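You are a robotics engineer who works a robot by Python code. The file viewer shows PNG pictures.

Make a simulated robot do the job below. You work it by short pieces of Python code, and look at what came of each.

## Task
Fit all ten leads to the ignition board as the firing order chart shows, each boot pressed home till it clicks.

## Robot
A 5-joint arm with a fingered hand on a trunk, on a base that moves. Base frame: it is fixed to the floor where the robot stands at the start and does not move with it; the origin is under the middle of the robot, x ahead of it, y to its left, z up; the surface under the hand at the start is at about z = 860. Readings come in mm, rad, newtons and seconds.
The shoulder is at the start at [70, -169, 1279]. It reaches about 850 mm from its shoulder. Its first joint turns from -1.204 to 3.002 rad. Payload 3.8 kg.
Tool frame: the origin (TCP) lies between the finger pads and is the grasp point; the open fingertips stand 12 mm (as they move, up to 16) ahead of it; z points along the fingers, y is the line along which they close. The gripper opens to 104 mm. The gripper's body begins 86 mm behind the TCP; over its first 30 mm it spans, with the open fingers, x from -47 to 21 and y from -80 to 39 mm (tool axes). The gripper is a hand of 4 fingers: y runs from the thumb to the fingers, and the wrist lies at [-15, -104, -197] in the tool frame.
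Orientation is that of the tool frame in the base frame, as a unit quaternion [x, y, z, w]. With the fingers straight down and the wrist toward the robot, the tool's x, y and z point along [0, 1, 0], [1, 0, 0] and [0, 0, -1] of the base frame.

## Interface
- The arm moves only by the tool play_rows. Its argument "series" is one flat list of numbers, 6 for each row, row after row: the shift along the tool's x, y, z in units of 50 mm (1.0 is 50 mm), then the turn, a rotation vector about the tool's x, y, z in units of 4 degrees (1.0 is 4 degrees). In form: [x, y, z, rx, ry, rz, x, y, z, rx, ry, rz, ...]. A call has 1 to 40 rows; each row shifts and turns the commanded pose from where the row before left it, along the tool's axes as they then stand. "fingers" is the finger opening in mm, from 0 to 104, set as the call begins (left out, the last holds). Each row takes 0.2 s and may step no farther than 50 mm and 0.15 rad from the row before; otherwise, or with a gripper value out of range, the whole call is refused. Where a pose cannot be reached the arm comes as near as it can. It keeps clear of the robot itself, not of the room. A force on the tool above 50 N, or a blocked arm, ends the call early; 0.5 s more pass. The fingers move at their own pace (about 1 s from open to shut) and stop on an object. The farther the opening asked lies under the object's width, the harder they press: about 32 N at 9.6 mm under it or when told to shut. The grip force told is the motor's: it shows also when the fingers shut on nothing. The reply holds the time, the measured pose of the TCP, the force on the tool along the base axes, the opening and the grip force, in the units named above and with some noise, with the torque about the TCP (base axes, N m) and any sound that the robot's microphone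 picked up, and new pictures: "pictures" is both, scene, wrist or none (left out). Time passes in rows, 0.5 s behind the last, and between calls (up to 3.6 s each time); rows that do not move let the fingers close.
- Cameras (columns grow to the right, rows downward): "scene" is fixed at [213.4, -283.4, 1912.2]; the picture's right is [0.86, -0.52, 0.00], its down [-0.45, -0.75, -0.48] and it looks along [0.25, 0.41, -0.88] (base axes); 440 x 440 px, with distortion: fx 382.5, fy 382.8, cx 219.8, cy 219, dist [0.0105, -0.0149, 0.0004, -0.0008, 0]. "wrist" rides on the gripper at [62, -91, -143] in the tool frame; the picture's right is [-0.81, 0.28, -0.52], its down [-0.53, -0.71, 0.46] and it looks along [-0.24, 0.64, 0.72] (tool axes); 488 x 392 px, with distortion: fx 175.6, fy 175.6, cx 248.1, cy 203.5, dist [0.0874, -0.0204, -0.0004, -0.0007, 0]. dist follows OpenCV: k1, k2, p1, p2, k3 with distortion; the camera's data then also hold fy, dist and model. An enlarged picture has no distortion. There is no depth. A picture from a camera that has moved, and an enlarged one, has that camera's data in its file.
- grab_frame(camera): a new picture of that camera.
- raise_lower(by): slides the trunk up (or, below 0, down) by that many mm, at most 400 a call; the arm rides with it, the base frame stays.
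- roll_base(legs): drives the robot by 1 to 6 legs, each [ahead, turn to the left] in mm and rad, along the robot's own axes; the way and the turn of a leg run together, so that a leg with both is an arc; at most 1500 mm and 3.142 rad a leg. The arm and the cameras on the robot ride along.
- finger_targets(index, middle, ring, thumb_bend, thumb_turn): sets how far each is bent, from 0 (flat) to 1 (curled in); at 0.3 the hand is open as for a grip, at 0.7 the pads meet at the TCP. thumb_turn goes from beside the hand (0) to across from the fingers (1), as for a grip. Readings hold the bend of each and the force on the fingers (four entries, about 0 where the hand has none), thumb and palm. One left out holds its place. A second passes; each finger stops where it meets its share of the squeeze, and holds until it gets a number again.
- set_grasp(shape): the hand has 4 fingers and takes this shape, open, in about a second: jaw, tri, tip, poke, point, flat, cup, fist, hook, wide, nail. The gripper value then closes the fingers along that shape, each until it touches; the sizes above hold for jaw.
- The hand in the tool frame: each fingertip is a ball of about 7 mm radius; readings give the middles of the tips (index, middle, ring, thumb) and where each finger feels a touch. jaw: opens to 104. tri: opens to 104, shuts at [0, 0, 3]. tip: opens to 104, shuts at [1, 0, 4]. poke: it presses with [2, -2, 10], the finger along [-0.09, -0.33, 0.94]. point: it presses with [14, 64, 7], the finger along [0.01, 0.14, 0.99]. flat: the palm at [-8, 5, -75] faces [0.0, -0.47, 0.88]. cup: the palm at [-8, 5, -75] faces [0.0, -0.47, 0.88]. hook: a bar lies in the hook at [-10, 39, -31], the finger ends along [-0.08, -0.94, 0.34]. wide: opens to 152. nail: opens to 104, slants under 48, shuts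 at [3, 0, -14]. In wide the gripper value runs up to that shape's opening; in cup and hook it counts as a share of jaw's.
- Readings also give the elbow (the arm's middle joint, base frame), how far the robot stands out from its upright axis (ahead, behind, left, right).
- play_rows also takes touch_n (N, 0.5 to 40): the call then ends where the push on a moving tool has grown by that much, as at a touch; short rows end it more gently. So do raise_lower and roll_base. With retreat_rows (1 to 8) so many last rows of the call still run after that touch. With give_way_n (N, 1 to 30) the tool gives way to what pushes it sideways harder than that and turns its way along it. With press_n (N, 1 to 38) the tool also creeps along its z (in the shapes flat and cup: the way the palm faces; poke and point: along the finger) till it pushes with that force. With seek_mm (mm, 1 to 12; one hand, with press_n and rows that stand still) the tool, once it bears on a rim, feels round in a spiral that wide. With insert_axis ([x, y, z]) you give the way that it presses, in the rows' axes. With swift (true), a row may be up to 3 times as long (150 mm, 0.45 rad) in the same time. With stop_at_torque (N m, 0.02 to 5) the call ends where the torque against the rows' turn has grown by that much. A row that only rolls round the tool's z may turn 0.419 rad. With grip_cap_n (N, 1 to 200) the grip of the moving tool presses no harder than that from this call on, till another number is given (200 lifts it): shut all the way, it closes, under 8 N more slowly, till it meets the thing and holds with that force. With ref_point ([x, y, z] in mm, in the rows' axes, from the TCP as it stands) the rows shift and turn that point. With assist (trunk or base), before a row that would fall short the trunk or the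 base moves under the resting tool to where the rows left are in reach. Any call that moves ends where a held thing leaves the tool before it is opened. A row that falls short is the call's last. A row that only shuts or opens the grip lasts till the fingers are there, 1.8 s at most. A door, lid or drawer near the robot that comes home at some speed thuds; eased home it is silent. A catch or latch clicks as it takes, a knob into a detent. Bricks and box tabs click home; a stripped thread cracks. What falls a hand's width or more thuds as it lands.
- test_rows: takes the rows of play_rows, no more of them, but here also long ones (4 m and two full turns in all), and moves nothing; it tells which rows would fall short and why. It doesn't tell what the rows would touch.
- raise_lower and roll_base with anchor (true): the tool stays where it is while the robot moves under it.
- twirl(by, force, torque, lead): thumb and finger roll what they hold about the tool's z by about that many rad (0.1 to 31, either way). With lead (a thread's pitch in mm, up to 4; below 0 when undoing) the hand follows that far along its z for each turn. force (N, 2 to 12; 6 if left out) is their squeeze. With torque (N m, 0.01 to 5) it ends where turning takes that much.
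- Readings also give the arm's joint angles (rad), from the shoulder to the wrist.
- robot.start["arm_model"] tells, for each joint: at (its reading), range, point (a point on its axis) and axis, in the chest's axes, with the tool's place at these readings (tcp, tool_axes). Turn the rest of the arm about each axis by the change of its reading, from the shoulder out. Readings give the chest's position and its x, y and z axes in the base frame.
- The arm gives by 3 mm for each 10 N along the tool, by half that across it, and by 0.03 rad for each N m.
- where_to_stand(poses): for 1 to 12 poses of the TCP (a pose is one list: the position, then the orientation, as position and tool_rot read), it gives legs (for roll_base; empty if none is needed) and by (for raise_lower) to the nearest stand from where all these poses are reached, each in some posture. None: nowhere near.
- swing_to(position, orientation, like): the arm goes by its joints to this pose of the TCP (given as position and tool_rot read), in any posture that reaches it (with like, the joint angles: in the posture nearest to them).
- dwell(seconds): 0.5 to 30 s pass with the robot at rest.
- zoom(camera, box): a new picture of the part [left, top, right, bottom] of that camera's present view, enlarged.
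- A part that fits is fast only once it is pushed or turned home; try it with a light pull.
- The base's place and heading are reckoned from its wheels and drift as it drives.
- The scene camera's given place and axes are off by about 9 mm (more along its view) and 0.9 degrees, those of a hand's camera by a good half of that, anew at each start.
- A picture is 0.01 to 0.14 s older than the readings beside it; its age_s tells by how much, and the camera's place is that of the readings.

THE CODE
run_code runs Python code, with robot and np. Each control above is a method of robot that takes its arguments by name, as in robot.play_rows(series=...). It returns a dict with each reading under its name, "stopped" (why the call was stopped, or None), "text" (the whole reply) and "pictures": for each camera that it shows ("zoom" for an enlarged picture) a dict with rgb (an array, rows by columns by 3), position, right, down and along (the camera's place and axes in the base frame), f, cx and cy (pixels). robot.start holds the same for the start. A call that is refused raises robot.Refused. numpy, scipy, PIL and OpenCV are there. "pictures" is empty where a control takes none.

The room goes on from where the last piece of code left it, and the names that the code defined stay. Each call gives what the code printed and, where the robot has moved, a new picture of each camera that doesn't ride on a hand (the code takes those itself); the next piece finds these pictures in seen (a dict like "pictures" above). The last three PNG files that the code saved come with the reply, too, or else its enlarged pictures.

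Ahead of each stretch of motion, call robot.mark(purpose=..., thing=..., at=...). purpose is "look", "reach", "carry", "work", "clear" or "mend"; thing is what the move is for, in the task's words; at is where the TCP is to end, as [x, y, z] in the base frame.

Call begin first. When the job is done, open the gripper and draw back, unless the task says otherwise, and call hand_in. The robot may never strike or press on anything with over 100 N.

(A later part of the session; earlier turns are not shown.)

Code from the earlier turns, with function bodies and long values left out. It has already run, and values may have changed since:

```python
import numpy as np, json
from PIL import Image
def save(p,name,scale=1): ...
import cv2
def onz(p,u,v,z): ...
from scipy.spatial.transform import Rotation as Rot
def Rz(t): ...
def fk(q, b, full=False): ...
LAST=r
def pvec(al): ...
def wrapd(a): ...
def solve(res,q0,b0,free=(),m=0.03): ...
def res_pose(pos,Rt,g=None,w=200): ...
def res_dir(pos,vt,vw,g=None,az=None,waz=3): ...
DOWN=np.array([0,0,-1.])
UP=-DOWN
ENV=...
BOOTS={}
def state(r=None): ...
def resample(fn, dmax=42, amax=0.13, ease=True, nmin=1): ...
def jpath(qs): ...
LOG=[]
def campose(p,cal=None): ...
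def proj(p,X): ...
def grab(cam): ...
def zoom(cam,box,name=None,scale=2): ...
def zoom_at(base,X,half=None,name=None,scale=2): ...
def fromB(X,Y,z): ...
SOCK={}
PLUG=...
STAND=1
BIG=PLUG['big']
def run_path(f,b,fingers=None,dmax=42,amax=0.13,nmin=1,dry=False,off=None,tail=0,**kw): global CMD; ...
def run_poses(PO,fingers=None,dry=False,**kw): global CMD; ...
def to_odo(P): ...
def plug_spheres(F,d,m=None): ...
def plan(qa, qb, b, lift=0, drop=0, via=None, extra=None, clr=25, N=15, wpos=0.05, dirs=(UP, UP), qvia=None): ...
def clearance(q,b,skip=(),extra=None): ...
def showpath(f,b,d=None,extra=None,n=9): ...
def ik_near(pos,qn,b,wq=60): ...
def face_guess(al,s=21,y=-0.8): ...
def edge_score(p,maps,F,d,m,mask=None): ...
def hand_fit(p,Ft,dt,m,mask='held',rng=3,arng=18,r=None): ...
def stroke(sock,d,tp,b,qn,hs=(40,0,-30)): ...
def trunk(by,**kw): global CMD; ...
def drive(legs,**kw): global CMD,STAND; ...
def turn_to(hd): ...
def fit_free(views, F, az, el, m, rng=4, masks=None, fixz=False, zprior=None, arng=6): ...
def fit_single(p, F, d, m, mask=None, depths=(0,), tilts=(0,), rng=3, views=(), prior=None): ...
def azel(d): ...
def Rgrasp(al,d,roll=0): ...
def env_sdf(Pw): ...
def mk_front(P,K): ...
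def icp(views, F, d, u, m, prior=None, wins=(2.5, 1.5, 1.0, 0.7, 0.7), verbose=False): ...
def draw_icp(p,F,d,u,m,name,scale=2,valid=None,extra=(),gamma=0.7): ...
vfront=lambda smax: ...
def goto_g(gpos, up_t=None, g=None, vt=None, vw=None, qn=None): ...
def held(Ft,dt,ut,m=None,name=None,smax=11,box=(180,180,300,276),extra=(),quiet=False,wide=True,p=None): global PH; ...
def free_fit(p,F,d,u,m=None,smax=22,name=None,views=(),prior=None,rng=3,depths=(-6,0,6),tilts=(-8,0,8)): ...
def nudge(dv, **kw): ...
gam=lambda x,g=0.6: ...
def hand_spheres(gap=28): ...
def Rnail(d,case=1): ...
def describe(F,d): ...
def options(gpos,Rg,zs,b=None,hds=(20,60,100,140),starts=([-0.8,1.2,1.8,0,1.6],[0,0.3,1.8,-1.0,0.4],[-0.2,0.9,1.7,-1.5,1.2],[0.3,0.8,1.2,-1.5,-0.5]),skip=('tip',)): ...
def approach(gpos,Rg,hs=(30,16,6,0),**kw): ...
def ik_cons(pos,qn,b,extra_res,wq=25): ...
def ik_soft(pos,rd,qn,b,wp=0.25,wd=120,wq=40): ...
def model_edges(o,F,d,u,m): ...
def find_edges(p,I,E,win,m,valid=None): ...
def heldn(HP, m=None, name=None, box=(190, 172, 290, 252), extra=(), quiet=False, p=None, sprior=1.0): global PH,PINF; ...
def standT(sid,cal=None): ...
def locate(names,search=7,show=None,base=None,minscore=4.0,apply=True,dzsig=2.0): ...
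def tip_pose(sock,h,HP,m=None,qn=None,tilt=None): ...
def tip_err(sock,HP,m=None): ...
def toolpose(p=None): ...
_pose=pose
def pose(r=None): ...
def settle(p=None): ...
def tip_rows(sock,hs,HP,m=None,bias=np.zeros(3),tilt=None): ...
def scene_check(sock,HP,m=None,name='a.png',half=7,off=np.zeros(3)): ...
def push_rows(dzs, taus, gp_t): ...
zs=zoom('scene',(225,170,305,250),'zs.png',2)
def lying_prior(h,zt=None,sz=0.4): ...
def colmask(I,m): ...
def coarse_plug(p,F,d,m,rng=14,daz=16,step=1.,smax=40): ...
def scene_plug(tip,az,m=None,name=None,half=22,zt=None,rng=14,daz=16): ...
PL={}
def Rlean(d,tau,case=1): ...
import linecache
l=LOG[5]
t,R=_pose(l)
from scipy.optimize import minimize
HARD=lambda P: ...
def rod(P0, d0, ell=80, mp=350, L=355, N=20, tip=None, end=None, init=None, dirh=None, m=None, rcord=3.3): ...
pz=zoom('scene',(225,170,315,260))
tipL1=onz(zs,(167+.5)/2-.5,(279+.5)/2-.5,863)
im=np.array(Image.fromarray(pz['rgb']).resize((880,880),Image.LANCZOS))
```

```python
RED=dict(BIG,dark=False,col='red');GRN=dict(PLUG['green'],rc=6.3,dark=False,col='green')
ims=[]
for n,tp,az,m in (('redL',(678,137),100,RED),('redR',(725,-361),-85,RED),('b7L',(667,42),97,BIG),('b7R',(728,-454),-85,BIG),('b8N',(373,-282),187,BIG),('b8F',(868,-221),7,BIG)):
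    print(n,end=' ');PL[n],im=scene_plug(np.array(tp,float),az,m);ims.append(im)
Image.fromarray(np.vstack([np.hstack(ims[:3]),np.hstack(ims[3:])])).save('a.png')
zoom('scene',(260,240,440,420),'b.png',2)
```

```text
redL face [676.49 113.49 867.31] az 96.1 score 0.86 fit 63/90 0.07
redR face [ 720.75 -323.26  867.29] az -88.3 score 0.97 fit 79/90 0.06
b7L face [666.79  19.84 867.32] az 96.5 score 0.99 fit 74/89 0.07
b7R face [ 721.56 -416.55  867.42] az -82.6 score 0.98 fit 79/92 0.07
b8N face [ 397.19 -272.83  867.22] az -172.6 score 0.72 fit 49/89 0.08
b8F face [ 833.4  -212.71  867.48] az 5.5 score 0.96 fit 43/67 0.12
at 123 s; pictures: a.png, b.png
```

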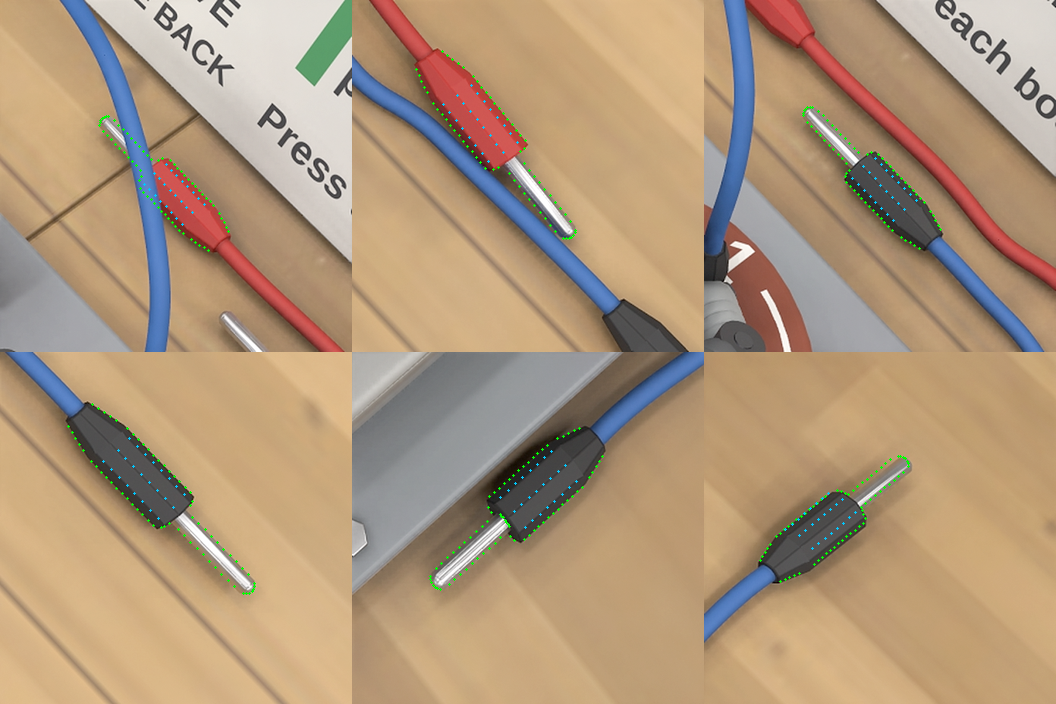

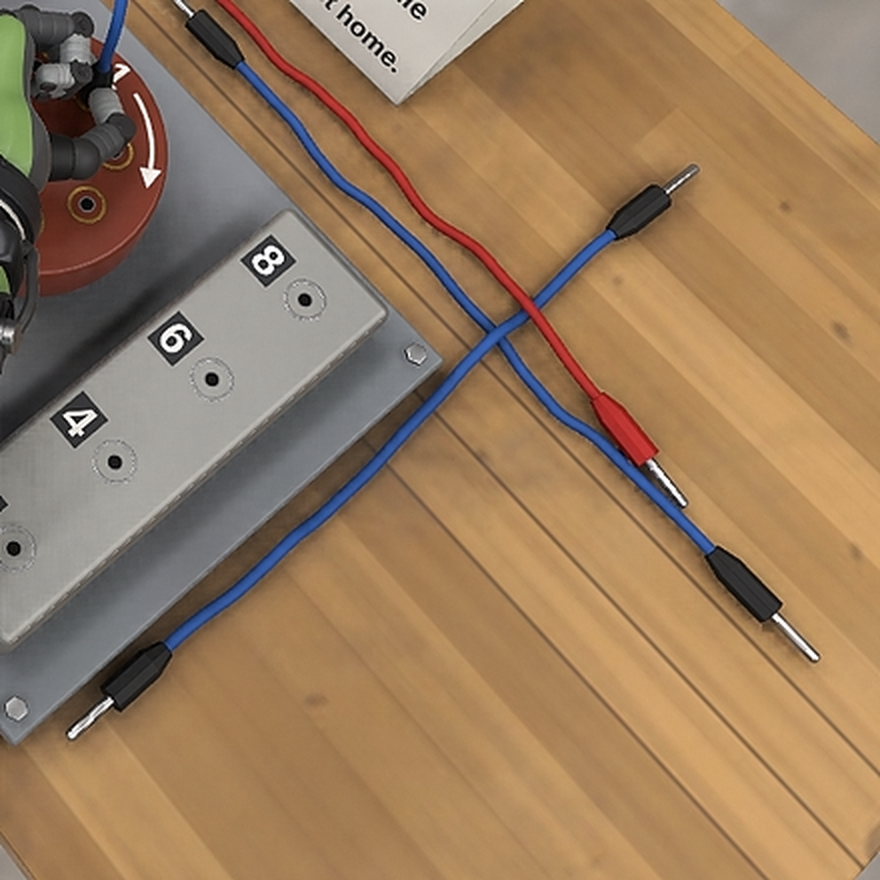

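```python
import time
GP=np.array([2.5,-1.,-10.5])
def gsearch(F,d,case,bases,taus=(0,20),s=22,n=14,seed=0,zr=(1100,1480)):
    rng=np.random.default_rng(seed);out=[]
    for bx in bases:
        for tau in taus:
            Rg=Rlean(d,tau,case);gp_=F-d*s
            def res(t,R):
                w=Rot.from_matrix(R@Rg.T).as_rotvec();return np.r_[t+R@GP-gp_,w*[200,200,40]]
            best=None
            for i in range(n):
                q0=rng.uniform([-1,-.2,.3,-1.8,-2.8],[1.5,2.3,2.2,1.8,2.8]);b0=[bx[0],bx[1],rng.uniform(-1,2.3),rng.uniform(*zr)]
                q_,b_,e=solve(res,q0,b0,[2,3],m=.06);c=clearance(q_,b_,('tip','finger','thumb','curl'))
                if c[0]>0 and(best is None or e<best[0]-.5): best=(e,q_,b_,c)
            if best:
                e,q_,b_,c=best;w=np.degrees(Rot.from_matrix(fk(q_,b_)[1]@Rg.T).as_rotvec())
                print(bx,'tau',tau,'e %.1f'%e,'rot',w.round(0),q_,'hd %.0f z %.0f'%(wrapd(np.degrees(b_[2])),b_[3]),c);out.append(best)
    return out
t0=time.time()
for n,case in(('b8F',1),('b8F',-1),('b8N',1)):
    print(n,case);gsearch(*PL[n][:2],case,[(0,0),(40,-300)],n=10)
print(time.time()-t0)
```

```text
b8F 1
Traceback (most recent call last):
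  File "code11", line 14, in f
    q,b=un(x);t,R=fk(q,b);return np.r_[res(t,R),0.02*(x-x0)]
                  ~~^^^^^
  File "code7", line 21, in fk
    o=fk_chest(q,full);B=Rz(b[2]);t=np.array([b[0],b[1],b[3]])
  File "code7", line 16, in fk_chest
    Ri=rod(JA[i],q[i]-Q0[i]);t=t+R@(JP[i]-Ri@JP[i]);R=R@Ri
  File "code92", line 9, in rod
    tg=(tip if tip is not None else end[0] if end is not None else P0+np.array(dirh)*150-[0,0,100])
                                                                      ~~~~~~~~~~~~~~^~~~
TypeError: unsupported operand type(s) for *: 'NoneType' and 'int'
at 123 s; pictures: none, as the robot has not moved
```

```python
cordfit=rod
def src_of(name):
    import ast
    out=None
    for k in sorted([k for k in linecache.cache if k.startswith('code')],key=lambda k:int(k[4:])):
        s=''.join(linecache.cache[k][2])
        try: T_=ast.parse(s)
        except Exception: continue
        for n_ in T_.body:
            if isinstance(n_,ast.FunctionDef) and n_.name==name: out=(out or[])+[(k,ast.get_source_segment(s,n_))]
    return out
ss_=src_of('rod');print(ss_[0]);exec(ss_[0][1])
import ast
defs={}
for k in sorted([k for k in linecache.cache if k.startswith('code')],key=lambda k:int(k[4:])):
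    try:
        for n_ in ast.parse(''.join(linecache.cache[k][2])).body:
            if isinstance(n_,ast.FunctionDef): defs.setdefault(n_.name,[]).append(int(k[4:]))
    except Exception: pass
print({k:v for k,v in defs.items() if v[-1]>=76});print(sorted(defs));print([k for k in defs if not callable(globals().get(k))])
t0=time.time()
for n,case in(('b8F',1),('b8F',-1),('b8N',1)):
    print(n,case);gsearch(*PL[n][:2],case,[(0,0),(40,-300)],n=10)
print(time.time()-t0)
```

```text
('code7', 'def rod(a,t):\n    K=np.array([[0,-a[2],a[1]],[a[2],0,-a[0]],[-a[1],a[0],0]]);return np.eye(3)+np.sin(t)*K+(1-np.cos(t))*K@K')
{'rod': [7, 92], 'lying_prior': [83], 'scene_plug': [83, 84, 86], 'colmask': [86], 'coarse_plug': [86], 'Rlean': [87], 'gsearch': [95], 'src_of': [96]}
['Kd', 'Rgrasp', 'Rlean', 'Rnail', 'Rpick', 'Rz', 'aaz', 'addobs', 'approach', 'azel', 'body', 'bodyv', 'brief', 'bundle', 'campose', 'check', 'clearance', 'cmd_after_base', 'coarse_plug', 'colmask', 'describe', 'did', 'dirv', 'draw_icp', 'draw_plug', 'drive', 'edge_maps', 'edge_score', 'env_sdf', 'face_guess', 'fam_ins', 'fam_pick', 'find_edges', 'fit_free', 'fit_lying', 'fit_single', 'fk', 'fk_chest', 'fk_off', 'fkv', 'free_fit', 'fromB', 'goto_g', 'gp', 'grab', 'grp', 'gsearch', 'hand_fit', 'hand_spheres', 'height', 'held', 'heldn', 'hybrid', 'icp', 'ik_cons', 'ik_near', 'ik_pos', 'ik_soft', 'ik_tilt', 'jpath', 'kind', 'library', 'locate', 'lying_prior', 'margin', 'mk_front', 'model_edges', 'nomR', 'norm_xy', 'nudge', 'observe', 'onz', 'options', 'outline', 'plan', 'plug_spheres', 'pose', 'proj', 'push_rows', 'pvec', 'px', 'ray', 'rectify', 'res_dir', 'res_pose', 'resample', 'ringfit', 'rod', 'rodv', 'rows_from', 'run_path', 'run_poses', 'save', 'sbox', 'scene_check', 'scene_plug', 'scyl', 'seg', 'settle',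 'showpath', 'snap', 'solve', 'solve_w', 'src_of', 'standT', 'stands', 'state', 'stroke', 'tag', 'tdist', 'tip_err', 'tip_pose', 'tip_rows', 'toB', 'to_odo', 'to_room', 'toolpose', 'tri', 'trunk', 'turn_to', 'upd_env', 'uppick', 'viewkey', 'width', 'wrapd', 'zoom', 'zoom_at']
['gp']
b8F 1
(0, 0) tau 0 e 0.0 rot [ 0.  0. -0.] [ 0.79  1.03  0.29 -1.35  1.59] hd 55 z 1220 (11.8, 'cuff', 'chart')
(0, 0) tau 20 e 0.0 rot [-0. -0.  0.] [ 0.48  0.84  0.84 -1.32  1.96] hd 43 z 1257 (17.4, 'cam', 'chart')
(40, -300) tau 0 e 0.0 rot [-0.  0.  0.] [ 0.72  0.89  0.8  -1.95  1.91] hd 67 z 1175 (11.8, 'cuff', 'chart')
(40, -300) tau 20 e 0.0 rot [0. 0. 0.] [ 0.48  0.86  1.22 -1.93  2.21] hd 63 z 1169 (17.4, 'cam', 'chart')
b8F -1
(0, 0) tau 0 e 29.2 rot [ -0.  -3. -37.] [-0.91  1.8   0.28  1.3   1.65] hd 51 z 1029 (39.0, 'thenar', 'table')
(0, 0) tau 20 e 8.0 rot [ -0.  -1. -10.] [-0.82  1.77  0.29  1.35  1.08] hd 52 z 1022 (29.5, 'thenar', 'table')
(40, -300) tau 0 e 0.0 rot [-0.  0. -0.] [-0.94  1.56  0.43  1.29  1.3 ] hd 79 z 1154 (40.2, 'thenar', 'table')
(40, -300) tau 20 e 0.0 rot [-0.  0.  0.] [-0.75  1.13  0.36  0.92  0.81] hd 91 z 1307 (29.7, 'thenar', 'table')
b8N 1
(0, 0) tau 0 e 0.0 rot [-0.  0. -0.] [-0.96  2.26  1.75  0.71  0.89] hd 6 z 1193 (9.9, 'palm', 'bankR')
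(0, 0) tau 20 e 0.0 rot [-0.  0.  0.] [-0.84  2.48  1.59  1.22  1.25] hd 4 z 1074 (9.8, 'palm', 'bankR')
(40, -300) tau 0 e 0.0 rot [ 0. -0. -0.] [-1.09  0.69  1.5   0.27  0.57] hd 88 z 1466 (9.9, 'palm', 'bankR')
(40, -300) tau 20 e 0.0 rot [-0. -0. -0.] [-1.08  1.87  2.04  0.28  1.33] hd 48 z 1261 (9.8, 'palm', 'bankR')
4.582300186157227
at 123 s; pictures: none, as the robot has not moved
```

```python
exec(src_of('gp')[-1][1])
GX0=np.array([150.,-720,836]);GS=4.
gx,gy,gz=np.arange(150,1050,GS),np.arange(-720,830,GS),np.arange(836,1160,GS)
SD=np.zeros((len(gx),len(gy),len(gz)),np.float32);YY,ZZ=np.meshgrid(gy,gz,indexing='ij')
for i,x_ in enumerate(gx): SD[i]=HARD(np.c_[np.full(YY.size,x_),YY.ravel(),ZZ.ravel()]).reshape(YY.shape)
def sdg(P):
    u=np.clip((P-GX0)/GS,0,np.array(SD.shape)-1.001);i=u.astype(int);w=u-i
    o=np.array([0,1]);C=SD[i[:,0,None,None,None]+o[:,None,None],i[:,1,None,None,None]+o[:,None],i[:,2,None,None,None]+o].astype(float)
    a=C[:,0]+(C[:,1]-C[:,0])*w[:,0,None,None];dx=C[:,1]-C[:,0]
    b_=a[:,0]+(a[:,1]-a[:,0])*w[:,1,None];dy=a[:,1]-a[:,0];dx=dx[:,0]+(dx[:,1]-dx[:,0])*w[:,1,None]
    f=lambda v:v[:,0]+(v[:,1]-v[:,0])*w[:,2]
    return f(b_),np.c_[f(dx),f(dy),b_[:,1]-b_[:,0]]/GS
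CP=dict(ell=150,mp=300,L=355,mu=.7)
def cordstep(P0,d0,T,prev=None,tip=None,end=None,m=None,cp=None,it=300):
    m=m or BIG;cp=cp or CP;N=len(T)-1;ds=cp['L']/N;seg=np.r_[np.full(N,ds),m['L']*.3,m['L']*.7,m['pin']];EI=cp['ell']**3
    wt=np.r_[np.full(N-1,ds),ds/2,cp['mp']*.45,cp['mp']*.55,0];rad=np.r_[np.full(N,3.3),m['h'],m['h'],m['rp']];kk=np.full(N+1,EI/ds);kk[0]*=2;kk[-1]*=2;K=40
    nodes=lambda T:P0+np.cumsum(np.vstack([T[:N],T[N],T[N],T[N]])*seg[:,None],0)
    def f(x):
        V=x.reshape(-1,3);nv=np.linalg.norm(V,axis=1)[:,None];T=V/nv
        if end is not None: T[N]=end[1]
        X=nodes(T);D=np.diff(np.vstack([d0,T]),axis=0)
        E=.5*(kk*(D*D).sum(1)).sum()+(wt*(X[:,2]-900)).sum();gT=kk[:,None]*D;gT[:-1]-=kk[1:,None]*D[1:]
        gX=np.zeros_like(X);gX[:,2]=wt;sd,g=sdg(X);pen=np.minimum(sd-rad,0)
        if end is not None: r=X[N-1]-end[0];E+=50*r@r;gX[N-1]+=100*r;pen[N:]=0
        if tip is not None: r=X[-1]-tip;E+=50*r@r;gX[-1]+=100*r
        E+=K*(pen**2).sum();gX+=2*K*pen[:,None]*g
        if prev is not None:
            dx=X-prev[0];dx[:,2]=0;nn=np.sqrt((dx*dx).sum(1)+1);E+=cp['mu']*(prev[1]*nn).sum();gX+=cp['mu']*(prev[1]/nn)[:,None]*dx
        c=np.cumsum(gX[::-1],0)[::-1]*seg[:,None];gT[:N]+=c[:N];gT[N]+=c[N:].sum(0)
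        if end is not None: gT[N]=0
        return E/1e4,((gT-T*(gT*T).sum(1)[:,None])/nv).ravel()/1e4
    r=minimize(f,T.ravel(),jac=True,method='L-BFGS-B',options=dict(maxiter=it,maxcor=40,ftol=1e-11,gtol=1e-5));T=r.x.reshape(-1,3);T/=np.linalg.norm(T,axis=1)[:,None]
    if end is not None: T[N]=end[1]
    X=nodes(T);return X,T,-2*K*np.minimum(sdg(X)[0]-rad,0)
def cordsim(path,T,m=None,cp=None,step=14):
    # path: list of (boot rear, direction in which the cord leaves)
    X,T,Nf=cordstep(*path[0],T,m=m,cp=cp);out=[(np.vstack([path[0][0],X]),T)]
    for (Pa,da),(Pb,db) in zip(path[:-1],path[1:]):
        n=max(1,int(np.ceil(max(np.linalg.norm(Pb-Pa),120*np.linalg.norm(db-da))/step)))
        for s in np.arange(1,n+1)/n:
            P=Pa+(Pb-Pa)*s;d=da+(db-da)*s;d/=np.linalg.norm(d);X0=X
            for k in range(2):
                X,T,N2=cordstep(P,d,T,(X0,Nf),m=m,cp=cp,it=120);Nf=.4*Nf+.6*N2
        out.append((np.vstack([Pb,X]),T))
    return out
t0=time.time()
for ell,mp in((120,150),(150,300),(150,150),(180,300)):
    X,T=cordfit(SOCK['t1']+[0,0,40],UP,ell,mp,N=16,tip=tipL1);X,T,Nf=cordstep(SOCK['t1']+[0,0,40],UP,T,cp=dict(CP,ell=ell,mp=mp),it=2000)
    print(ell,mp,'free: tip',(X[-1]-SOCK['t1']*[1,1,0]).round(),np.round(azel(T[-1])),'top',X[:,2].max().round(),Nf[-3:].round())
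print(time.time()-t0)
```

```text
120 150 free: tip [ 63. 342. 861.] [ 80. -22.] top 1033.0 [ -0.  -0. 160.]
150 300 free: tip [ 59. 321. 860.] [ 80. -40.] top 1046.0 [ -0.  -0. 229.]
150 150 free: tip [ 58. 317. 862.] [ 80. -44.] top 1049.0 [ -0.  -0. 101.]
180 300 free: tip [ 56. 303. 861.] [ 80. -51.] top 1055.0 [ -0.  -0. 125.]
0.14105534553527832
at 123 s; pictures: none, as the robot has not moved
```

```python
def HPn(tau,s=23): 
    d=pvec(90-tau);return (GP+d*s,d,np.array([0,1.,0]))
print(pvec(70))
def jcond(q,b,HP):
    def f(q): t,R=fk(q,b);return np.r_[t+R@(HP[0]+30*HP[1]),150*(R@HP[1])[:2]]
    J=np.c_[[(f(q+e*1e-4)-f(q))/1e-4 for e in np.eye(5)]].T;return np.linalg.svd(J)[1][-1]
def ins_opts(sock,HP,bases,m=None,h=0,starts=([-0.3,0.34,1.6,-0.09,-0.96],[-.9,.3,2.,-.4,-.6],[-.6,1.2,2,-.3,0],[.3,.3,1.6,-.5,-1.4]),show=True):
    m=m or BIG;out=[]
    for b in bases:
        b=np.array([b[0],b[1],np.radians(b[2]),b[3]]);got=[]
        for q0 in starts:
            q,_,e=solve(res_dir(sock+[0,0,h],HP[1],DOWN,g=HP[0]+m['pin']*HP[1]),q0,b)
            if e<1 and all(np.abs(q-g).max()>.1 for g in got):
                got.append(q);t,R,pts,ax=fk(q,b,True);out.append((q,b))
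                if show: print('b',b[:2],'hd %.0f z %.0f'%(np.degrees(b[2]),b[3]),q,'zaz %.0f'%azel(R[:,2])[0],'sv %.0f'%jcond(q,b,HP),'elbow',pts[2].round(),clearance(q,b,('tip',)))
    return out
HP20=HPn(20)
for z in(1478,1380):
    ins_opts(SOCK['t2'],HP20,[(0,0,hd,z) for hd in(10,33,55,70,85,100)],h=-30)
```

```text
[0.94 0.   0.34]
b [0. 0.] hd 10 z 1478 [-0.1  -0.27  1.41 -0.02 -1.63] zaz -26 sv 72 elbow [  81.  -67. 1149.] (5.3, 'thenar', 'cap')
b [0. 0.] hd 33 z 1478 [-0.31  0.24  1.61 -0.   -1.12] zaz -5 sv 72 elbow [ 134. -210. 1155.] (5.3, 'thenar', 'cap')
b [0. 0.] hd 55 z 1478 [-0.63  0.76  1.35  0.68 -0.73] zaz 35 sv 65 elbow [ 302. -274. 1263.] (-1.9, 'thumb', 'boott1')
b [0. 0.] hd 70 z 1478 [-0.73  0.83  0.94  1.22 -0.75] zaz 57 sv 63 elbow [ 374. -201. 1287.] (-10.5, 'thumb', 'boott1')
b [0. 0.] hd 85 z 1478 [-0.68  0.72  0.4   1.67 -0.79] zaz 66 sv 34 elbow [ 387. -101. 1262.] (-6.9, 'thumb', 'boott1')
b [0. 0.] hd 100 z 1478 [-0.76  0.71  1.49 -1.85  1.27] zaz -79 sv 59 elbow [ 401.  -15. 1271.] (9.3, 'thenar', 'cap')
b [0. 0.] hd 10 z 1380 [-0.16 -0.37  1.8  -0.35 -1.73] zaz -26 sv 70 elbow [  57.  -38. 1062.] (5.3, 'thenar', 'cap')
b [0. 0.] hd 33 z 1380 [-0.38  0.37  1.99 -0.31 -1.  ] zaz -3 sv 64 elbow [ 142. -255. 1075.] (5.3, 'thenar', 'cap')
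b [0. 0.] hd 55 z 1380 [-0.8   1.17  1.4   1.01 -0.62] zaz 62 sv 91 elbow [ 393. -279. 1267.] (-8.6, 'thumb', 'boott1')
b [0. 0.] hd 70 z 1380 [-0.94  1.16  1.04  1.49 -0.76] zaz 82 sv 75 elbow [ 443. -186. 1275.] (0.5, 'thumb', 'boott1')
b [0. 0.] hd 85 z 1380 [-1.    0.99  0.69  1.8  -0.86] zaz 90 sv 52 elbow [ 445. -110. 1253.] (0.1, 'thenar', 'boott1')
at 123 s; pictures: none, as the robot has not moved
```

```python
def rear(q,b,HP,m=None):
    m=m or BIG;t,R=fk(q,b);return t+R@(HP[0]-m['L']*HP[1]),-(R@HP[1])
def legs_path(legs,HP,m=None,n=8):
    # legs: list of ('q',f,b) or ('b',q,b0,b1)
    out=[]
    for L in legs:
        for s in np.linspace(0,1,n+1)[(1 if out else 0):]:
            out.append(rear(L[1](s),L[2],HP,m) if L[0]=='q' else rear(L[1],L[2]+(L[3]-L[2])*s,HP,m))
    return out
def topview(curves,name='a.png',x=(100,950),y=(-560,800),k=.75,pts=()):
    W,H=int((y[1]-y[0])*k),int((x[1]-x[0])*k);im=np.full((H,W,3),255,np.uint8);uv=lambda P:np.c_[(y[1]-np.atleast_2d(P)[:,1])*k,(x[1]-np.atleast_2d(P)[:,0])*k].astype(np.int32)
    bx=lambda a,b_,c,d:cv2.polylines(im,[uv(fromB(np.array([[a,c,0],[a,d,0],[b_,d,0],[b_,c,0.]])))],True,(120,120,120),1)
    bx(-185,460,-680,765);bx(-161,161,-223,223);bx(-138,138,112,187);bx(-138,138,-187,-112);bx(258,400,-103,323);bx(-142,-88,-17,55);bx(-142,-88,-90,-30)
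    for n,v in SOCK.items(): cv2.circle(im,tuple(int(a) for a in uv(v)[0]),4,(0,0,0),-1 if n in BOOTS else 1)
    for X in CORDS.values(): cv2.polylines(im,[uv(X)],False,(0,160,0),2)
    for X,c in curves: cv2.polylines(im,[uv(X)],False,c,1,cv2.LINE_AA)
    for P in pts: cv2.circle(im,tuple(int(a) for a in uv(P)[0]),3,(255,0,0),-1)
    Image.fromarray(im).save(name)
CORDS={}
X,T=cordfit(SOCK['t1']+[0,0,40],UP,150,300,tip=tipL1);X[:,0]+=30*np.sin(np.pi*np.linspace(0,1,len(X)))**1.0;CORDS['L1']=X
F,d,u=PL['L2'];Rg=Rlean(d,20);gB=F-d*23;HP=HP20;EX=plug_spheres(HP[0],HP[1])
for z in(1250,1280,1310,1340,1380):
    qg,bg,e=solve(res_pose(gB,Rg,GP),[-0.88,1.3,1.7,0,1.7],[0,0,1.9,z],[2]);print(z,'hd %.1f'%np.degrees(bg[2]),qg,'%.1f sv %.0f'%(e,jcond(qg,bg,HP)),fk(qg,bg,True)[2][2].round())
qg,bg,e=solve(res_pose(gB,Rg,GP),[-0.88,1.3,1.7,0,1.7],[0,0,1.9,1310],[2])
(qi,bi),=ins_opts(SOCK['t2'],HP,[(0,0,35,1478)],h=-30)
cur=[];pts=[]
for hh in(70,130):
    bu=bg.copy();bu[3]=1478;bt=bi.copy()
    qc,_,e=solve(res_dir(SOCK['t2']+[-10,55,hh],HP[1],DOWN,g=HP[0]+30*HP[1]),qi,bi);f1=plan(qg,qc,bu,extra=EX,wpos=.1)
    qh,_,e=solve(res_dir(SOCK['t2']+[0,0,25],HP[1],DOWN,g=HP[0]+30*HP[1]),qi,bi)
    pa=legs_path([('b',qg,bg,bu),('q',f1,bu),('b',qc,bu,bi),('q',jpath([qc,qh]),bi),('q',jpath([qh,qi]),bi)],HP,n=5)
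    o=cordsim(pa,np.tile(-d,(17,1)));print(hh,qc,'tail',o[-1][0][-1].round(),np.round(azel(o[-1][1][-1])))
    c=(0,0,255) if hh<100 else(200,0,200);cur+=[(X,c) for X,_ in o[::5]]+[(np.array([p_[0] for p_ in pa]),(255,128,0))];pts+=[o[-1][0][-1]]
showpath(f1,bu,HP[1],EX,5)
topview(cur,pts=pts)
```

```text
1250 hd 98.4 [-0.86  1.68  1.85 -0.02  1.93] 0.0 sv 0 [ 484.  190. 1252.]
1280 hd 102.2 [-0.88  1.56  1.79 -0.    1.85] 0.0 sv 0 [ 480.  190. 1254.]
1310 hd 106.2 [-0.89  1.43  1.72  0.03  1.78] 0.0 sv 0 [ 471.  190. 1256.]
1340 hd 110.5 [-0.89  1.3   1.63  0.07  1.71] 0.0 sv 0 [ 459.  191. 1260.]
1380 hd 116.4 [-0.88  1.14  1.49  0.15  1.62] 0.0 sv 0 [ 437.  193. 1266.]
b [0. 0.] hd 35 z 1478 [-0.34  0.29  1.61  0.02 -1.07] zaz -3 sv 70 elbow [ 145. -224. 1161.] (5.3, 'thenar', 'cap')
70 [-0.32  0.2   1.99 -0.38 -1.16] tail [446. 303. 859.] [108. -52.]
130 [-0.31  0.25  2.19 -0.59 -1.11] tail [413. 205. 858.] [ 69. -75.]
0.00 [ 317.  454. 1039.] [-0.99 -0.11  0.  ] [-0.89  1.43  1.72  0.03  1.78] (167.9, 'plug', 'table')
0.25 [ 258.  474. 1055.] [-0.84 -0.39 -0.39] [-0.71  1.2   1.9  -0.14  0.99] (169.2, 'plug', 'table')
0.50 [ 204.  491. 1079.] [-0.58 -0.34 -0.74] [-0.57  0.93  2.04 -0.3   0.26] (182.0, 'plug', 'table')
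0.75 [ 153.  506. 1105.] [-0.3  -0.15 -0.94] [-0.43  0.6   2.14 -0.44 -0.43] (209.1, 'plug', 'table')
1.00 [  99.  519. 1131.] [-0.  0. -1.] [-0.31  0.25  2.19 -0.59 -1.11] (183.8, 'upper', 'bankL')
Traceback (most recent call last):
  File "code99", line 36, in <module>
    topview(cur,pts=pts)
    ~~~~~~~^^^^^^^^^^^^^
  File "code99", line 14, in topview
    bx(-185,460,-680,765);bx(-161,161,-223,223);bx(-138,138,112,187);bx(-138,138,-187,-112);bx(258,400,-103,323);bx(-142,-88,-17,55);bx(-142,-88,-90,-30)
    ~~^^^^^^^^^^^^^^^^^^^
  File "code99", line 13, in <lambda>
    bx=lambda a,b_,c,d:cv2.polylines(im,[uv(fromB(np.array([[a,c,0],[a,d,0],[b_,d,0],[b_,c,0.]])))],True,(120,120,120),1)
                                            ~~~~~^^^^^^^^^^^^^^^^^^^^^^^^^^^^^^^^^^^^^^^^^^^^^^^^
TypeError: fromB() missing 2 required positional arguments: 'Y' and 'z'
at 123 s; pictures: none, as the robot has not moved
```

```python
def fB(P): P=np.atleast_2d(P);return P@Rz(ENV['ba']).T+np.r_[ENV['bo'],0]
def topview(curves,name='a.png',x=(100,950),y=(-560,800),k=.75,pts=()):
    W,H=int((y[1]-y[0])*k),int((x[1]-x[0])*k);im=np.full((H,W,3),255,np.uint8);uv=lambda P:np.c_[(y[1]-np.atleast_2d(P)[:,1])*k,(x[1]-np.atleast_2d(P)[:,0])*k].astype(np.int32)
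    bx=lambda a,b_,c,d:cv2.polylines(im,[uv(fB(np.array([[a,c,0],[a,d,0],[b_,d,0],[b_,c,0.]])))],True,(120,120,120),1)
    bx(-185,460,-680,765);bx(-161,161,-223,223);bx(-138,138,112,187);bx(-138,138,-187,-112);bx(258,400,-103,323);bx(-142,-88,-17,55);bx(-142,-88,-90,-30)
    for n,v in SOCK.items(): cv2.circle(im,tuple(int(a) for a in uv(v)[0]),4,(0,0,0),-1 if n in BOOTS else 1)
    for X in CORDS.values(): cv2.polylines(im,[uv(X)],False,(0,160,0),2)
    for X,c in curves: cv2.polylines(im,[uv(X)],False,c,1,cv2.LINE_AA)
    for P in pts: cv2.circle(im,tuple(int(a) for a in uv(P)[0]),3,(255,0,0),-1)
    Image.fromarray(im).save(name)
cur=[];pts=[]
for off,tl,c in(([60,100,130],20,(0,0,255)),([110,60,150],20,(200,0,200)),([90,130,150],50,(0,180,180))):
    bu=bg.copy();bu[3]=1478
    qc,_,e=solve(res_dir(SOCK['t2']+off,pvec(90-tl),DOWN,g=HP[0]+30*HP[1]),qi,bi);f1=plan(qg,qc,bu,extra=EX,wpos=.1)
    qh,_,e=solve(res_dir(SOCK['t2']+[0,0,25],HP[1],DOWN,g=HP[0]+30*HP[1]),qi,bi)
    pa=legs_path([('b',qg,bg,bu),('q',f1,bu),('b',qc,bu,bi),('q',jpath([qc,qh]),bi),('q',jpath([qh,qi]),bi)],HP,n=5)
    o=cordsim(pa,np.tile(-d,(17,1)));print(off,qc,'tail',o[-1][0][-1].round(),np.round(azel(o[-1][1][-1])))
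    cur+=[(X,c) for X,_ in o[::5]]+[(np.array([p_[0] for p_ in pa]),(255,128,0))];pts+=[o[-1][0][-1]]
topview(cur,pts=pts)
```

```text
[60, 100, 130] [-0.04  0.17  1.96 -0.63 -1.18] tail [647. -66. 857.] [ 84. -54.]
[110, 60, 150] [ 0.02  0.34  1.92 -0.67 -1.  ] tail [537. 224. 858.] [ 11. -66.]
[90, 130, 150] [ 0.35  0.17  1.78 -1.23 -0.75] tail [675. 285. 859.] [ 63. -52.]
at 123 s; pictures: a.png
```

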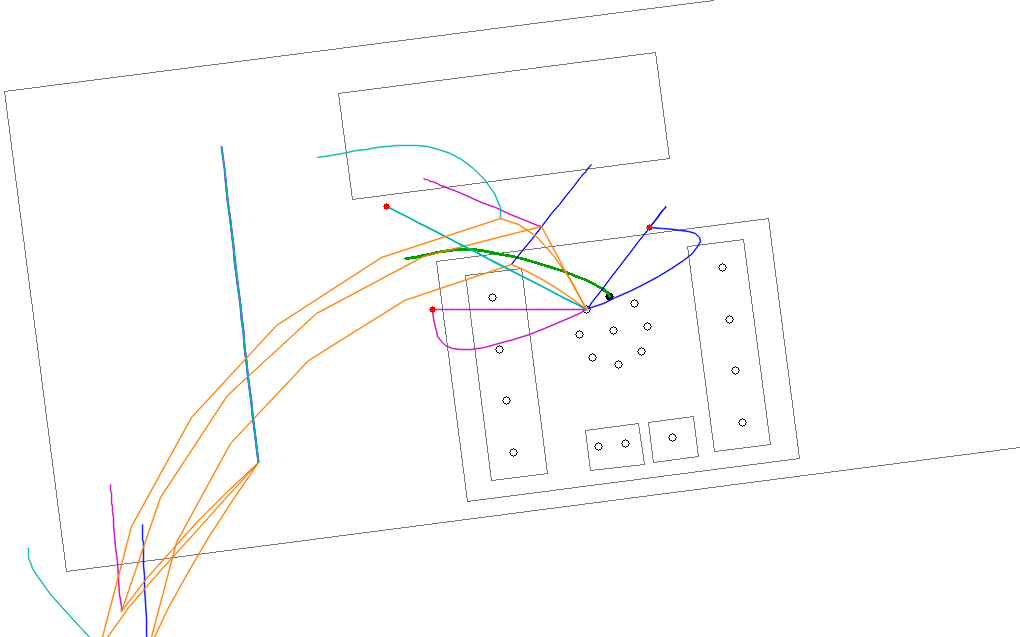

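```python
cur=[];pts=[]
qg,bg,e=solve(res_pose(gB,Rg,GP),[-0.88,1.5,1.7,0,1.7],[0,0,1.9,1270],[2]);print(np.degrees(bg[2]),qg)
(qi,bi),=ins_opts(SOCK['t2'],HP,[(0,0,39,1478)],h=-30)
for off,tl,c in(([0,20,60],20,(0,0,255)),([30,30,80],20,(200,0,200)),([55,50,70],35,(0,180,180))):
    bu=bg.copy();bu[3]=1478
    qc,_,e=solve(res_dir(SOCK['t2']+off,pvec(90-tl),DOWN,g=HP[0]+30*HP[1]),qi,bi);f1=plan(qg,qc,bu,extra=EX,wpos=.1)
    qh,_,e=solve(res_dir(SOCK['t2']+[0,0,25],HP[1],DOWN,g=HP[0]+30*HP[1]),qi,bi)
    pa=legs_path([('b',qg,bg,bu),('q',f1,bu),('b',qc,bu,bi),('q',jpath([qc,qh]),bi),('q',jpath([qh,qi]),bi)],HP,n=5)
    o=cordsim(pa,np.tile(-d,(17,1)));print(off,qc,'tail',[X[-1].round().tolist() for X,_ in o[5::5]],np.round(azel(o[-1][1][-1])))
    cur+=[(X,c) for X,_ in o[::5]]+[(np.array([p_[0] for p_ in pa]),(255,128,0))];pts+=[X[-1] for X,_ in o]
topview(cur,pts=pts)
```

```text
100.8808655394883 [-0.87  1.6   1.82 -0.01  1.88]
b [0. 0.] hd 39 z 1478 [-0.4   0.4   1.6   0.1  -0.97] zaz 3 sv 67 elbow [ 171. -249. 1178.] (5.3, 'thenar', 'cap')
[0, 20, 60] [-0.46  0.54  1.94 -0.16 -0.86] tail [[691.0, 497.0, 860.0], [482.0, 516.0, 862.0], [504.0, 299.0, 862.0], [504.0, 298.0, 860.0], [504.0, 300.0, 859.0]] [ 97. -59.]
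[30, 30, 80] [-0.37  0.55  1.95 -0.27 -0.83] tail [[691.0, 497.0, 860.0], [461.0, 530.0, 862.0], [517.0, 279.0, 862.0], [517.0, 280.0, 860.0], [517.0, 283.0, 858.0]] [ 94. -66.]
[55, 50, 70] [-0.13  0.42  1.9  -0.72 -0.7 ] tail [[691.0, 497.0, 860.0], [501.0, 554.0, 862.0], [686.0, 310.0, 862.0], [677.0, 282.0, 861.0], [678.0, 283.0, 859.0]] [ 62. -52.]
at 123 s; pictures: a.png
```

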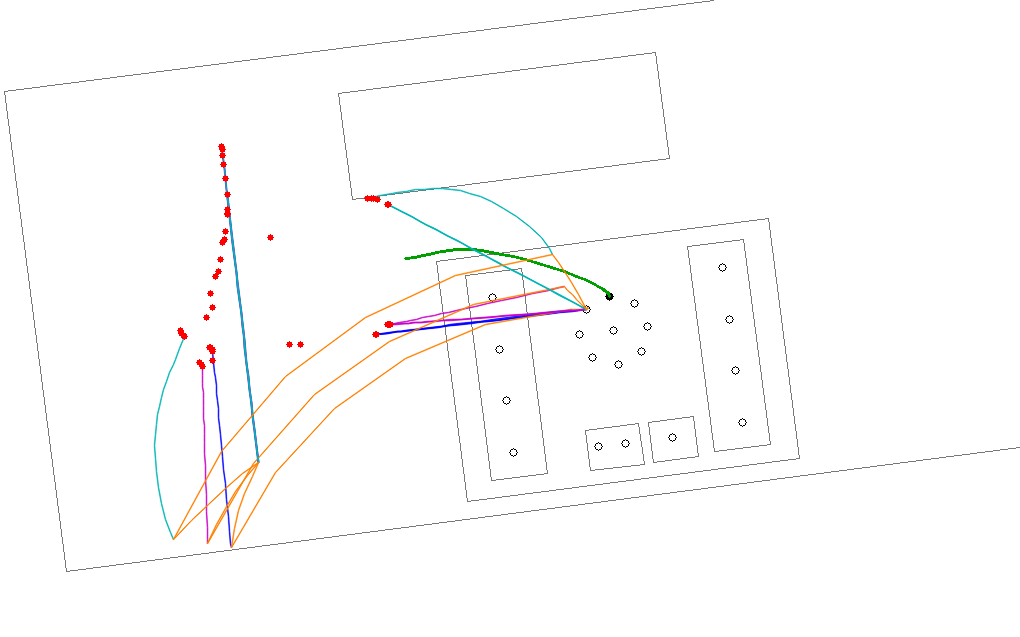

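```python
_env1=env_sdf
def dense(X,step=8):
    s=np.r_[0,np.cumsum(np.linalg.norm(np.diff(X,axis=0),axis=1))];u=np.linspace(0,s[-1],int(s[-1]/step)+2);return np.c_[[np.interp(u,s,X[:,i]) for i in range(3)]].T
from scipy.spatial import cKDTree
CT={}
def setcord(n,X):
    if X is None: CORDS.pop(n,None);CT.pop(n,None)
    else: CORDS[n]=X;CT[n]=cKDTree(dense(X,4))
def env_sdf(Pw):
    o=_env1(Pw)
    for n,T in CT.items(): o['cord'+n]=T.query(Pw)[0]-3.3
    return o
HARD=lambda P: np.min([v for k,v in _env1(P).items() if not k.startswith('boot')],axis=0)
setcord('L1',CORDS['L1'])
def sweep(q,b0,b1,extra=None,n=16): return min((clearance(q,b0+(b1-b0)*s,(),extra),round(s,2)) for s in np.linspace(0,1,n))
settle();q,b=state();t,R=pose();CMD=(t+[0,0,1.8],R)
F,d,u=PL['L2'];Rg=Rlean(d,20);gB=F-d*23
qg,bg,e=solve(res_pose(to_odo(gB),Rg,GP),[-0.88,1.6,1.8,0,1.9],[b[0],b[1],1.75,1250],[2]);print(np.degrees(bg[2]),qg)
bh=bg.copy();bh[3]+=38;bu=bg.copy();bu[3]=b[3]
f=plan(q,qg,b,lift=35,dirs=(-R[:,2],UP));showpath(f,b,None,None,9);print(sweep(qg,b,bu),sweep(qg,bu,bh))
run_path(f,b,dry=True)
```

```text
98.01152448294566 [-0.86  1.68  1.85 -0.01  1.93]
0.00 [552. -14. 967.]  [-0.31  0.34  1.6  -0.07 -0.95] (1.6, 'curl', 'boott1')
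0.12 [528. -11. 980.]  [-0.38  0.35  1.72 -0.12 -0.84] (20.0, 'tip', 'boott1')
0.25 [518. -16. 990.]  [-0.42  0.39  1.79 -0.14 -0.63] (24.6, 'tip', 'boott1')
0.38 [ 518.  -31. 1008.]  [-0.47  0.51  1.84 -0.14 -0.32] (27.5, 'tip', 'cordL1')
0.50 [ 522.  -50. 1028.]  [-0.52  0.69  1.87 -0.12  0.06] (29.7, 'tip', 'cordL1')
0.62 [ 526.  -69. 1049.]  [-0.59  0.91  1.89 -0.09  0.5 ] (47.2, 'tip', 'cordL1')
0.75 [ 531.  -86. 1070.]  [-0.66  1.15  1.89 -0.06  0.96] (68.3, 'tip', 'cordL1')
0.88 [ 537.  -97. 1087.]  [-0.75  1.41  1.88 -0.04  1.44] (84.3, 'tip', 'cordL1')
1.00 [ 546.  -98. 1100.]  [-0.86  1.68  1.85 -0.01  1.93] (91.1, 'tip', 'cordL1')
((26.7, 'tip', 'cordL1'), np.float64(0.2)) ((41.1, 'tip', 'table'), np.float64(1.0))
15 every row is in reach
fingertips at the last pose, as now bent (base frame): [[557.0, -90.0, 1098.0], [560.0, -120.0, 1137.0], [568.0, -136.0, 1138.0], [536.0, -105.0, 1099.0]]
at 123 s; pictures: scene
```

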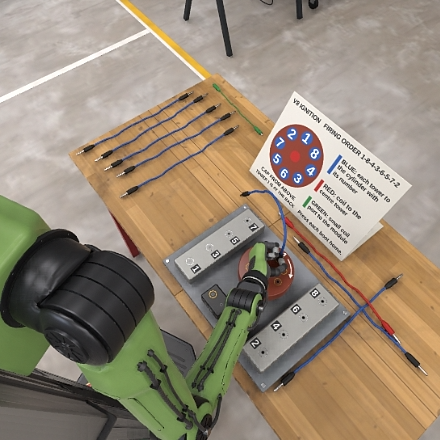

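```python
def mark(purpose,thing,at): robot.mark(purpose=purpose,thing=thing,at=[float(round(v)) for v in at])
def run_plan(f,b,head=0,fingers=None,dmax=42,amax=0.13,off=None,tail=0,**kw):
    ss=resample(lambda s:fk(f(s),b),dmax,amax,nmin=1);PO=[fk(f(s),b) for s in ss]
    if off is not None: PO=[(t+off*(1-s),R) for (t,R),s in zip(PO,ss)]
    return run_poses([CMD]*head+PO+[PO[-1]]*tail,fingers,**kw)
def moff(): return CMD[0]-fk(*state())[0]
mark('clear','blue lead 1, boot in tower 1',fk(qg,b)[0])
r=run_plan(f,b,head=1,fingers=30,off=moff())
mark('reach','blue lead 2, near boot',fk(qg,bg)[0])
r=turn_to(np.degrees(bg[2]))
r=trunk(bh[3]-state()[1][3])
w=grab('wrist');save(w,'w.png',2)
```

```text
t128 pos[ 545.   -95.5 1085.7] q[-0.86  1.69  1.85 -0.01  1.92] base(0.5 0.7 33.07deg z1478.7) F[0.0, -0.2, -0.2] gap30.2 ff0.0 | STOP: None ["joints allow a turn about the tool's z of: [0.0, 0.0]"]
   rows 16 err [-0.75  0.42  0.33] [-0.   -0.28 -0.37]
t131 pos[ 326.   448.1 1085.8] q[-0.86  1.69  1.85 -0.01  1.93] base(0.2 1.4 96.89deg z1477.8) F[1.2, 0.1, -0.2] gap30.2 ff0.2 | STOP: None 
t134 pos[328.  449.6 897. ] q[-0.85  1.69  1.85 -0.01  1.93] base(0.2 0.3 96.82deg z1287.9) F[0.3, -0.8, 0.2] gap30.2 ff0.1 | STOP: None
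at 134 s; pictures: scene, w.png
```

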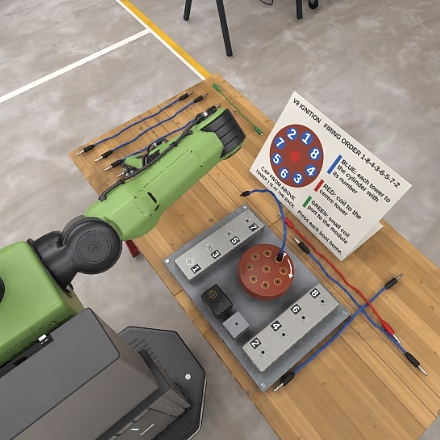

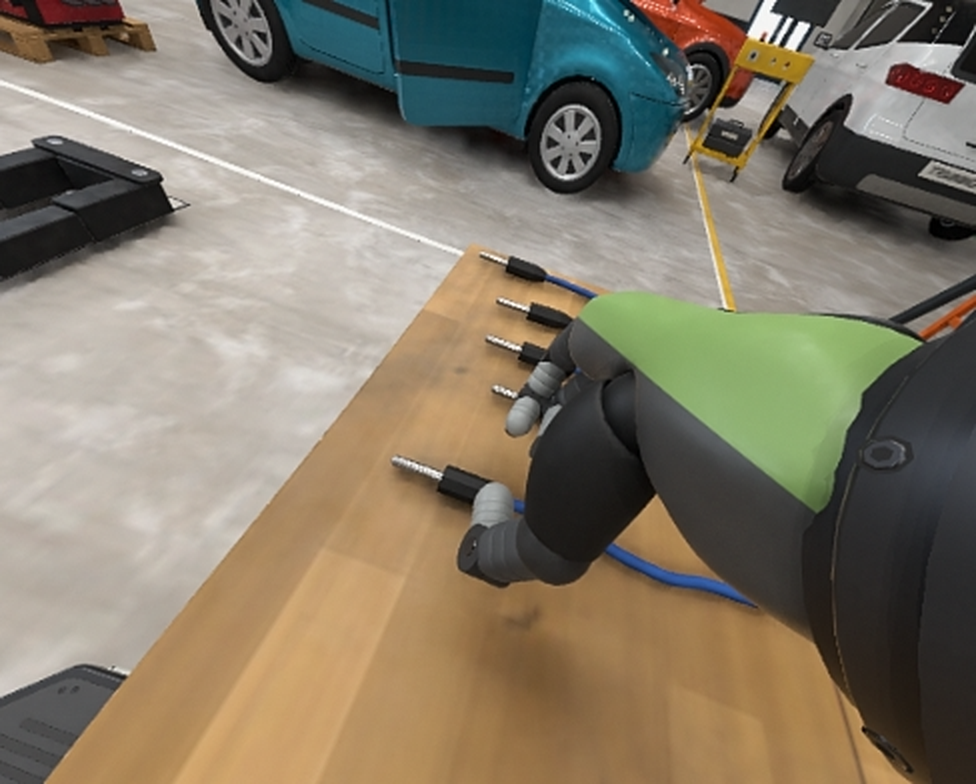

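```python
def occl(p):
    # weight 0 for model points that the thumb, index or the thumb's ball hide
    t,R=pose();B,o=standT(STAND);t=B@t+o;R=B@R;O=campose(p)[0];ft=np.array(LAST['fingertips'],float)
    sp=[(ft[3],8.8),(ft[3]+[0,-8,-2],9),(ft[3]+[1,-18,-4],10),(ft[3]+[2,-24,-12],11),([4,-42,-40],12),([0,-30,-62],21),([22,-31,-62],17),(ft[0],8.3),(ft[0]+[1,9,0],8.5)]
    def vv(P,K,S,p_):
        v=P-O;dist=np.linalg.norm(v,axis=1);v=v/dist[:,None];ok=np.ones(len(P),bool)
        for c,r_ in sp:
            C=R@np.array(c,float)+t;ok&=(np.linalg.norm(np.cross(C-O,v),axis=1)>r_)|(v@(C-O)>dist+4)
        return ok*1.
    return vv
def wrist_plug(P0,m=None,rng=12,daz=8,name='a.png',zt=None,smax=20,sz=.6):
    m=m or BIG;settle();F,d,u=P0;w=grab('wrist');p=zoom_at(w,F,50)
    sc,F,d=coarse_plug(p,F,d,m,rng,daz,smax=smax);vv=occl(p);best=None
    for k in(0,1.5,-1.5):
        o=icp([(p,vv)],F+d*k,d,UP.copy(),m,lying_prior(m['h'],zt,sz),(2,1.3,.9,.7))
        if best is None or o[3]['n']>best[3]['n']: best=o
    F,d,u,inf=best;draw_icp(p,F,d,u,m,name,2,valid=vv)
    print('face',F,'az %.1f el %.1f'%tuple(azel(d)),'score %.2f fit %d/%d %.2f'%(sc,inf['n'],inf['of'],inf['rms']),'moved',F-P0[0],'u',u)
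    return F,d,u
P2=wrist_plug(PL['L2'])
```

```text
face [298.04 449.58 867.33] az -173.7 el 0.7 score 0.99 fit 41/47 0.09 moved [ 4.84 -1.44 -0.07] u [0.   0.07 1.  ]
at 134 s; pictures: a.png
```

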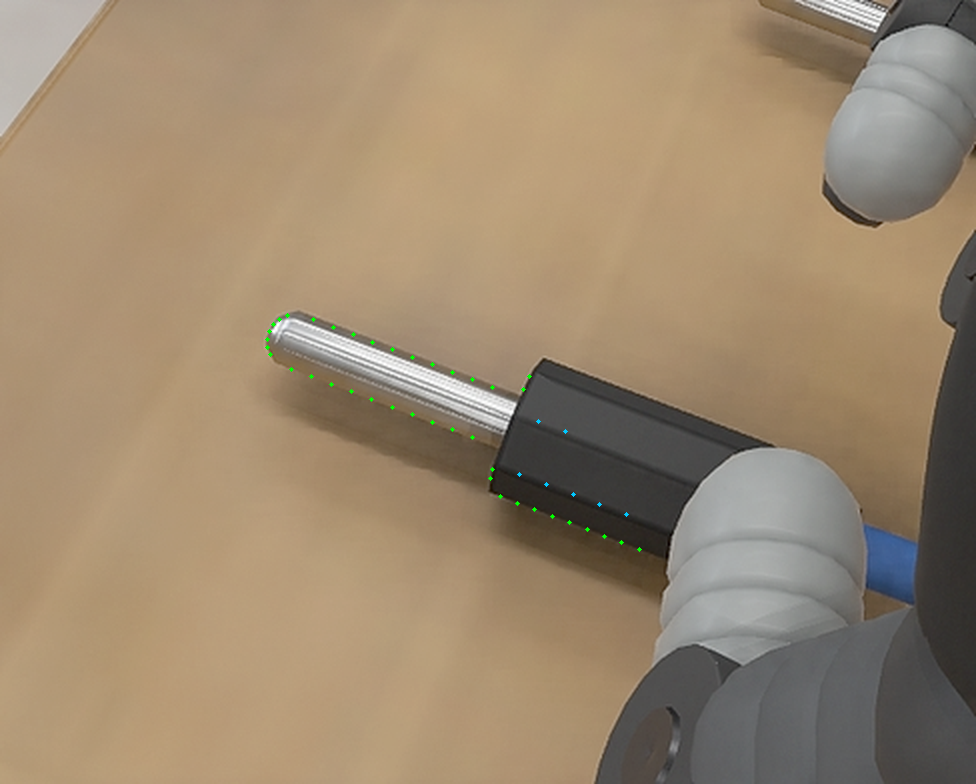

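```python
def occl(p):
    t,R=pose();B,o=standT(STAND);t=B@t+o;R=B@R;O=campose(p)[0];ft=np.array(LAST['fingertips'],float)
    sp=[(ft[3],8.3),(ft[3]+[0,-8,-2],8.8),(ft[3]+[1,-18,-4],10),(ft[3]+[2,-24,-12],11),([0,-30,-62],21),(ft[0],7.8),(ft[0]+[1,9,0],8.5)]
    def vv(P,K,S,p_):
        v=P-O;dist=np.linalg.norm(v,axis=1);v=v/dist[:,None];ok=np.ones(len(P),bool)
        for c,r_ in sp:
            C=R@np.array(c,float)+t;ok&=(np.linalg.norm(np.cross(C-O,v),axis=1)>r_)|(v@(C-O)>dist+4)
        return ok*1.
    return vv
def pick_rows(P,tau,s=23,hs=(22,10,3,0),case=1,dz=0):
    F,d,u=P;B=standT(STAND)[0];d=B.T@(d*[1,1,0]);Rg=Rlean(d,tau,case);g=to_odo(F-P[1]*s);g[2]=F[2]+dz
    t,R=pose();dc=CMD[0]-t;PO=[];qq=None
    for h in hs:
        qq,P1,e=goto_g(g+[0,0,h],Rg.T@UP,g=GP,qn=qq);PO.append((P1[0]+dc,P1[1]))
    print('rot error',np.degrees(Rot.from_matrix(Rg.T@PO[-1][1]).as_rotvec()),clearance(qq,state()[1],('tip',)))
    return PO
def in_tool(P):
    t,R=pose();B,o=standT(STAND);t=B@t+o;R=B@R;return R.T@(P[0]-t),R.T@P[1],R.T@P[2]
def gdesc(HP):
    F,d,_=HP;s=(F-GP)@d;c=F-d*s;ft=np.array(LAST['fingertips'])
    return 's %.1f axis-GP %s mid %.1f tau %.1f dy %.3f'%(s,(c-GP).round(1),(ft[0,1]+ft[3,1])/2,np.degrees(np.arctan2(d[2],d[0])),d[1])
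P2=wrist_plug(P2,rng=2,daz=0)
r=run_poses(pick_rows(P2,20))
settle();print(gdesc(in_tool(P2)))
P3=wrist_plug(P2,rng=2,daz=0);print(gdesc(in_tool(P3)))
```

```text
face [298.11 449.46 867.8 ] az -173.8 el 0.5 score 1.00 fit 63/72 0.10 moved [ 0.08 -0.12  0.47] u [0.   0.03 1.  ]
rot error [-6.75  0.67 14.22] (32.8, 'curl', 'table')
Traceback (most recent call last):
  File "code105", line 24, in <module>
    r=run_poses(pick_rows(P2,20))
  File "code22", line 22, in run_poses
    r=did(robot.play_rows(series=rows.ravel().tolist(),**kw))
          ~~~~~~~~~~~~~~~^^^^^^^^^^^^^^^^^^^^^^^^^^^^^^^^^^^
Refused: row 1 steps farther than a row can; nothing moved
at 134 s; pictures: scene, a.png
```

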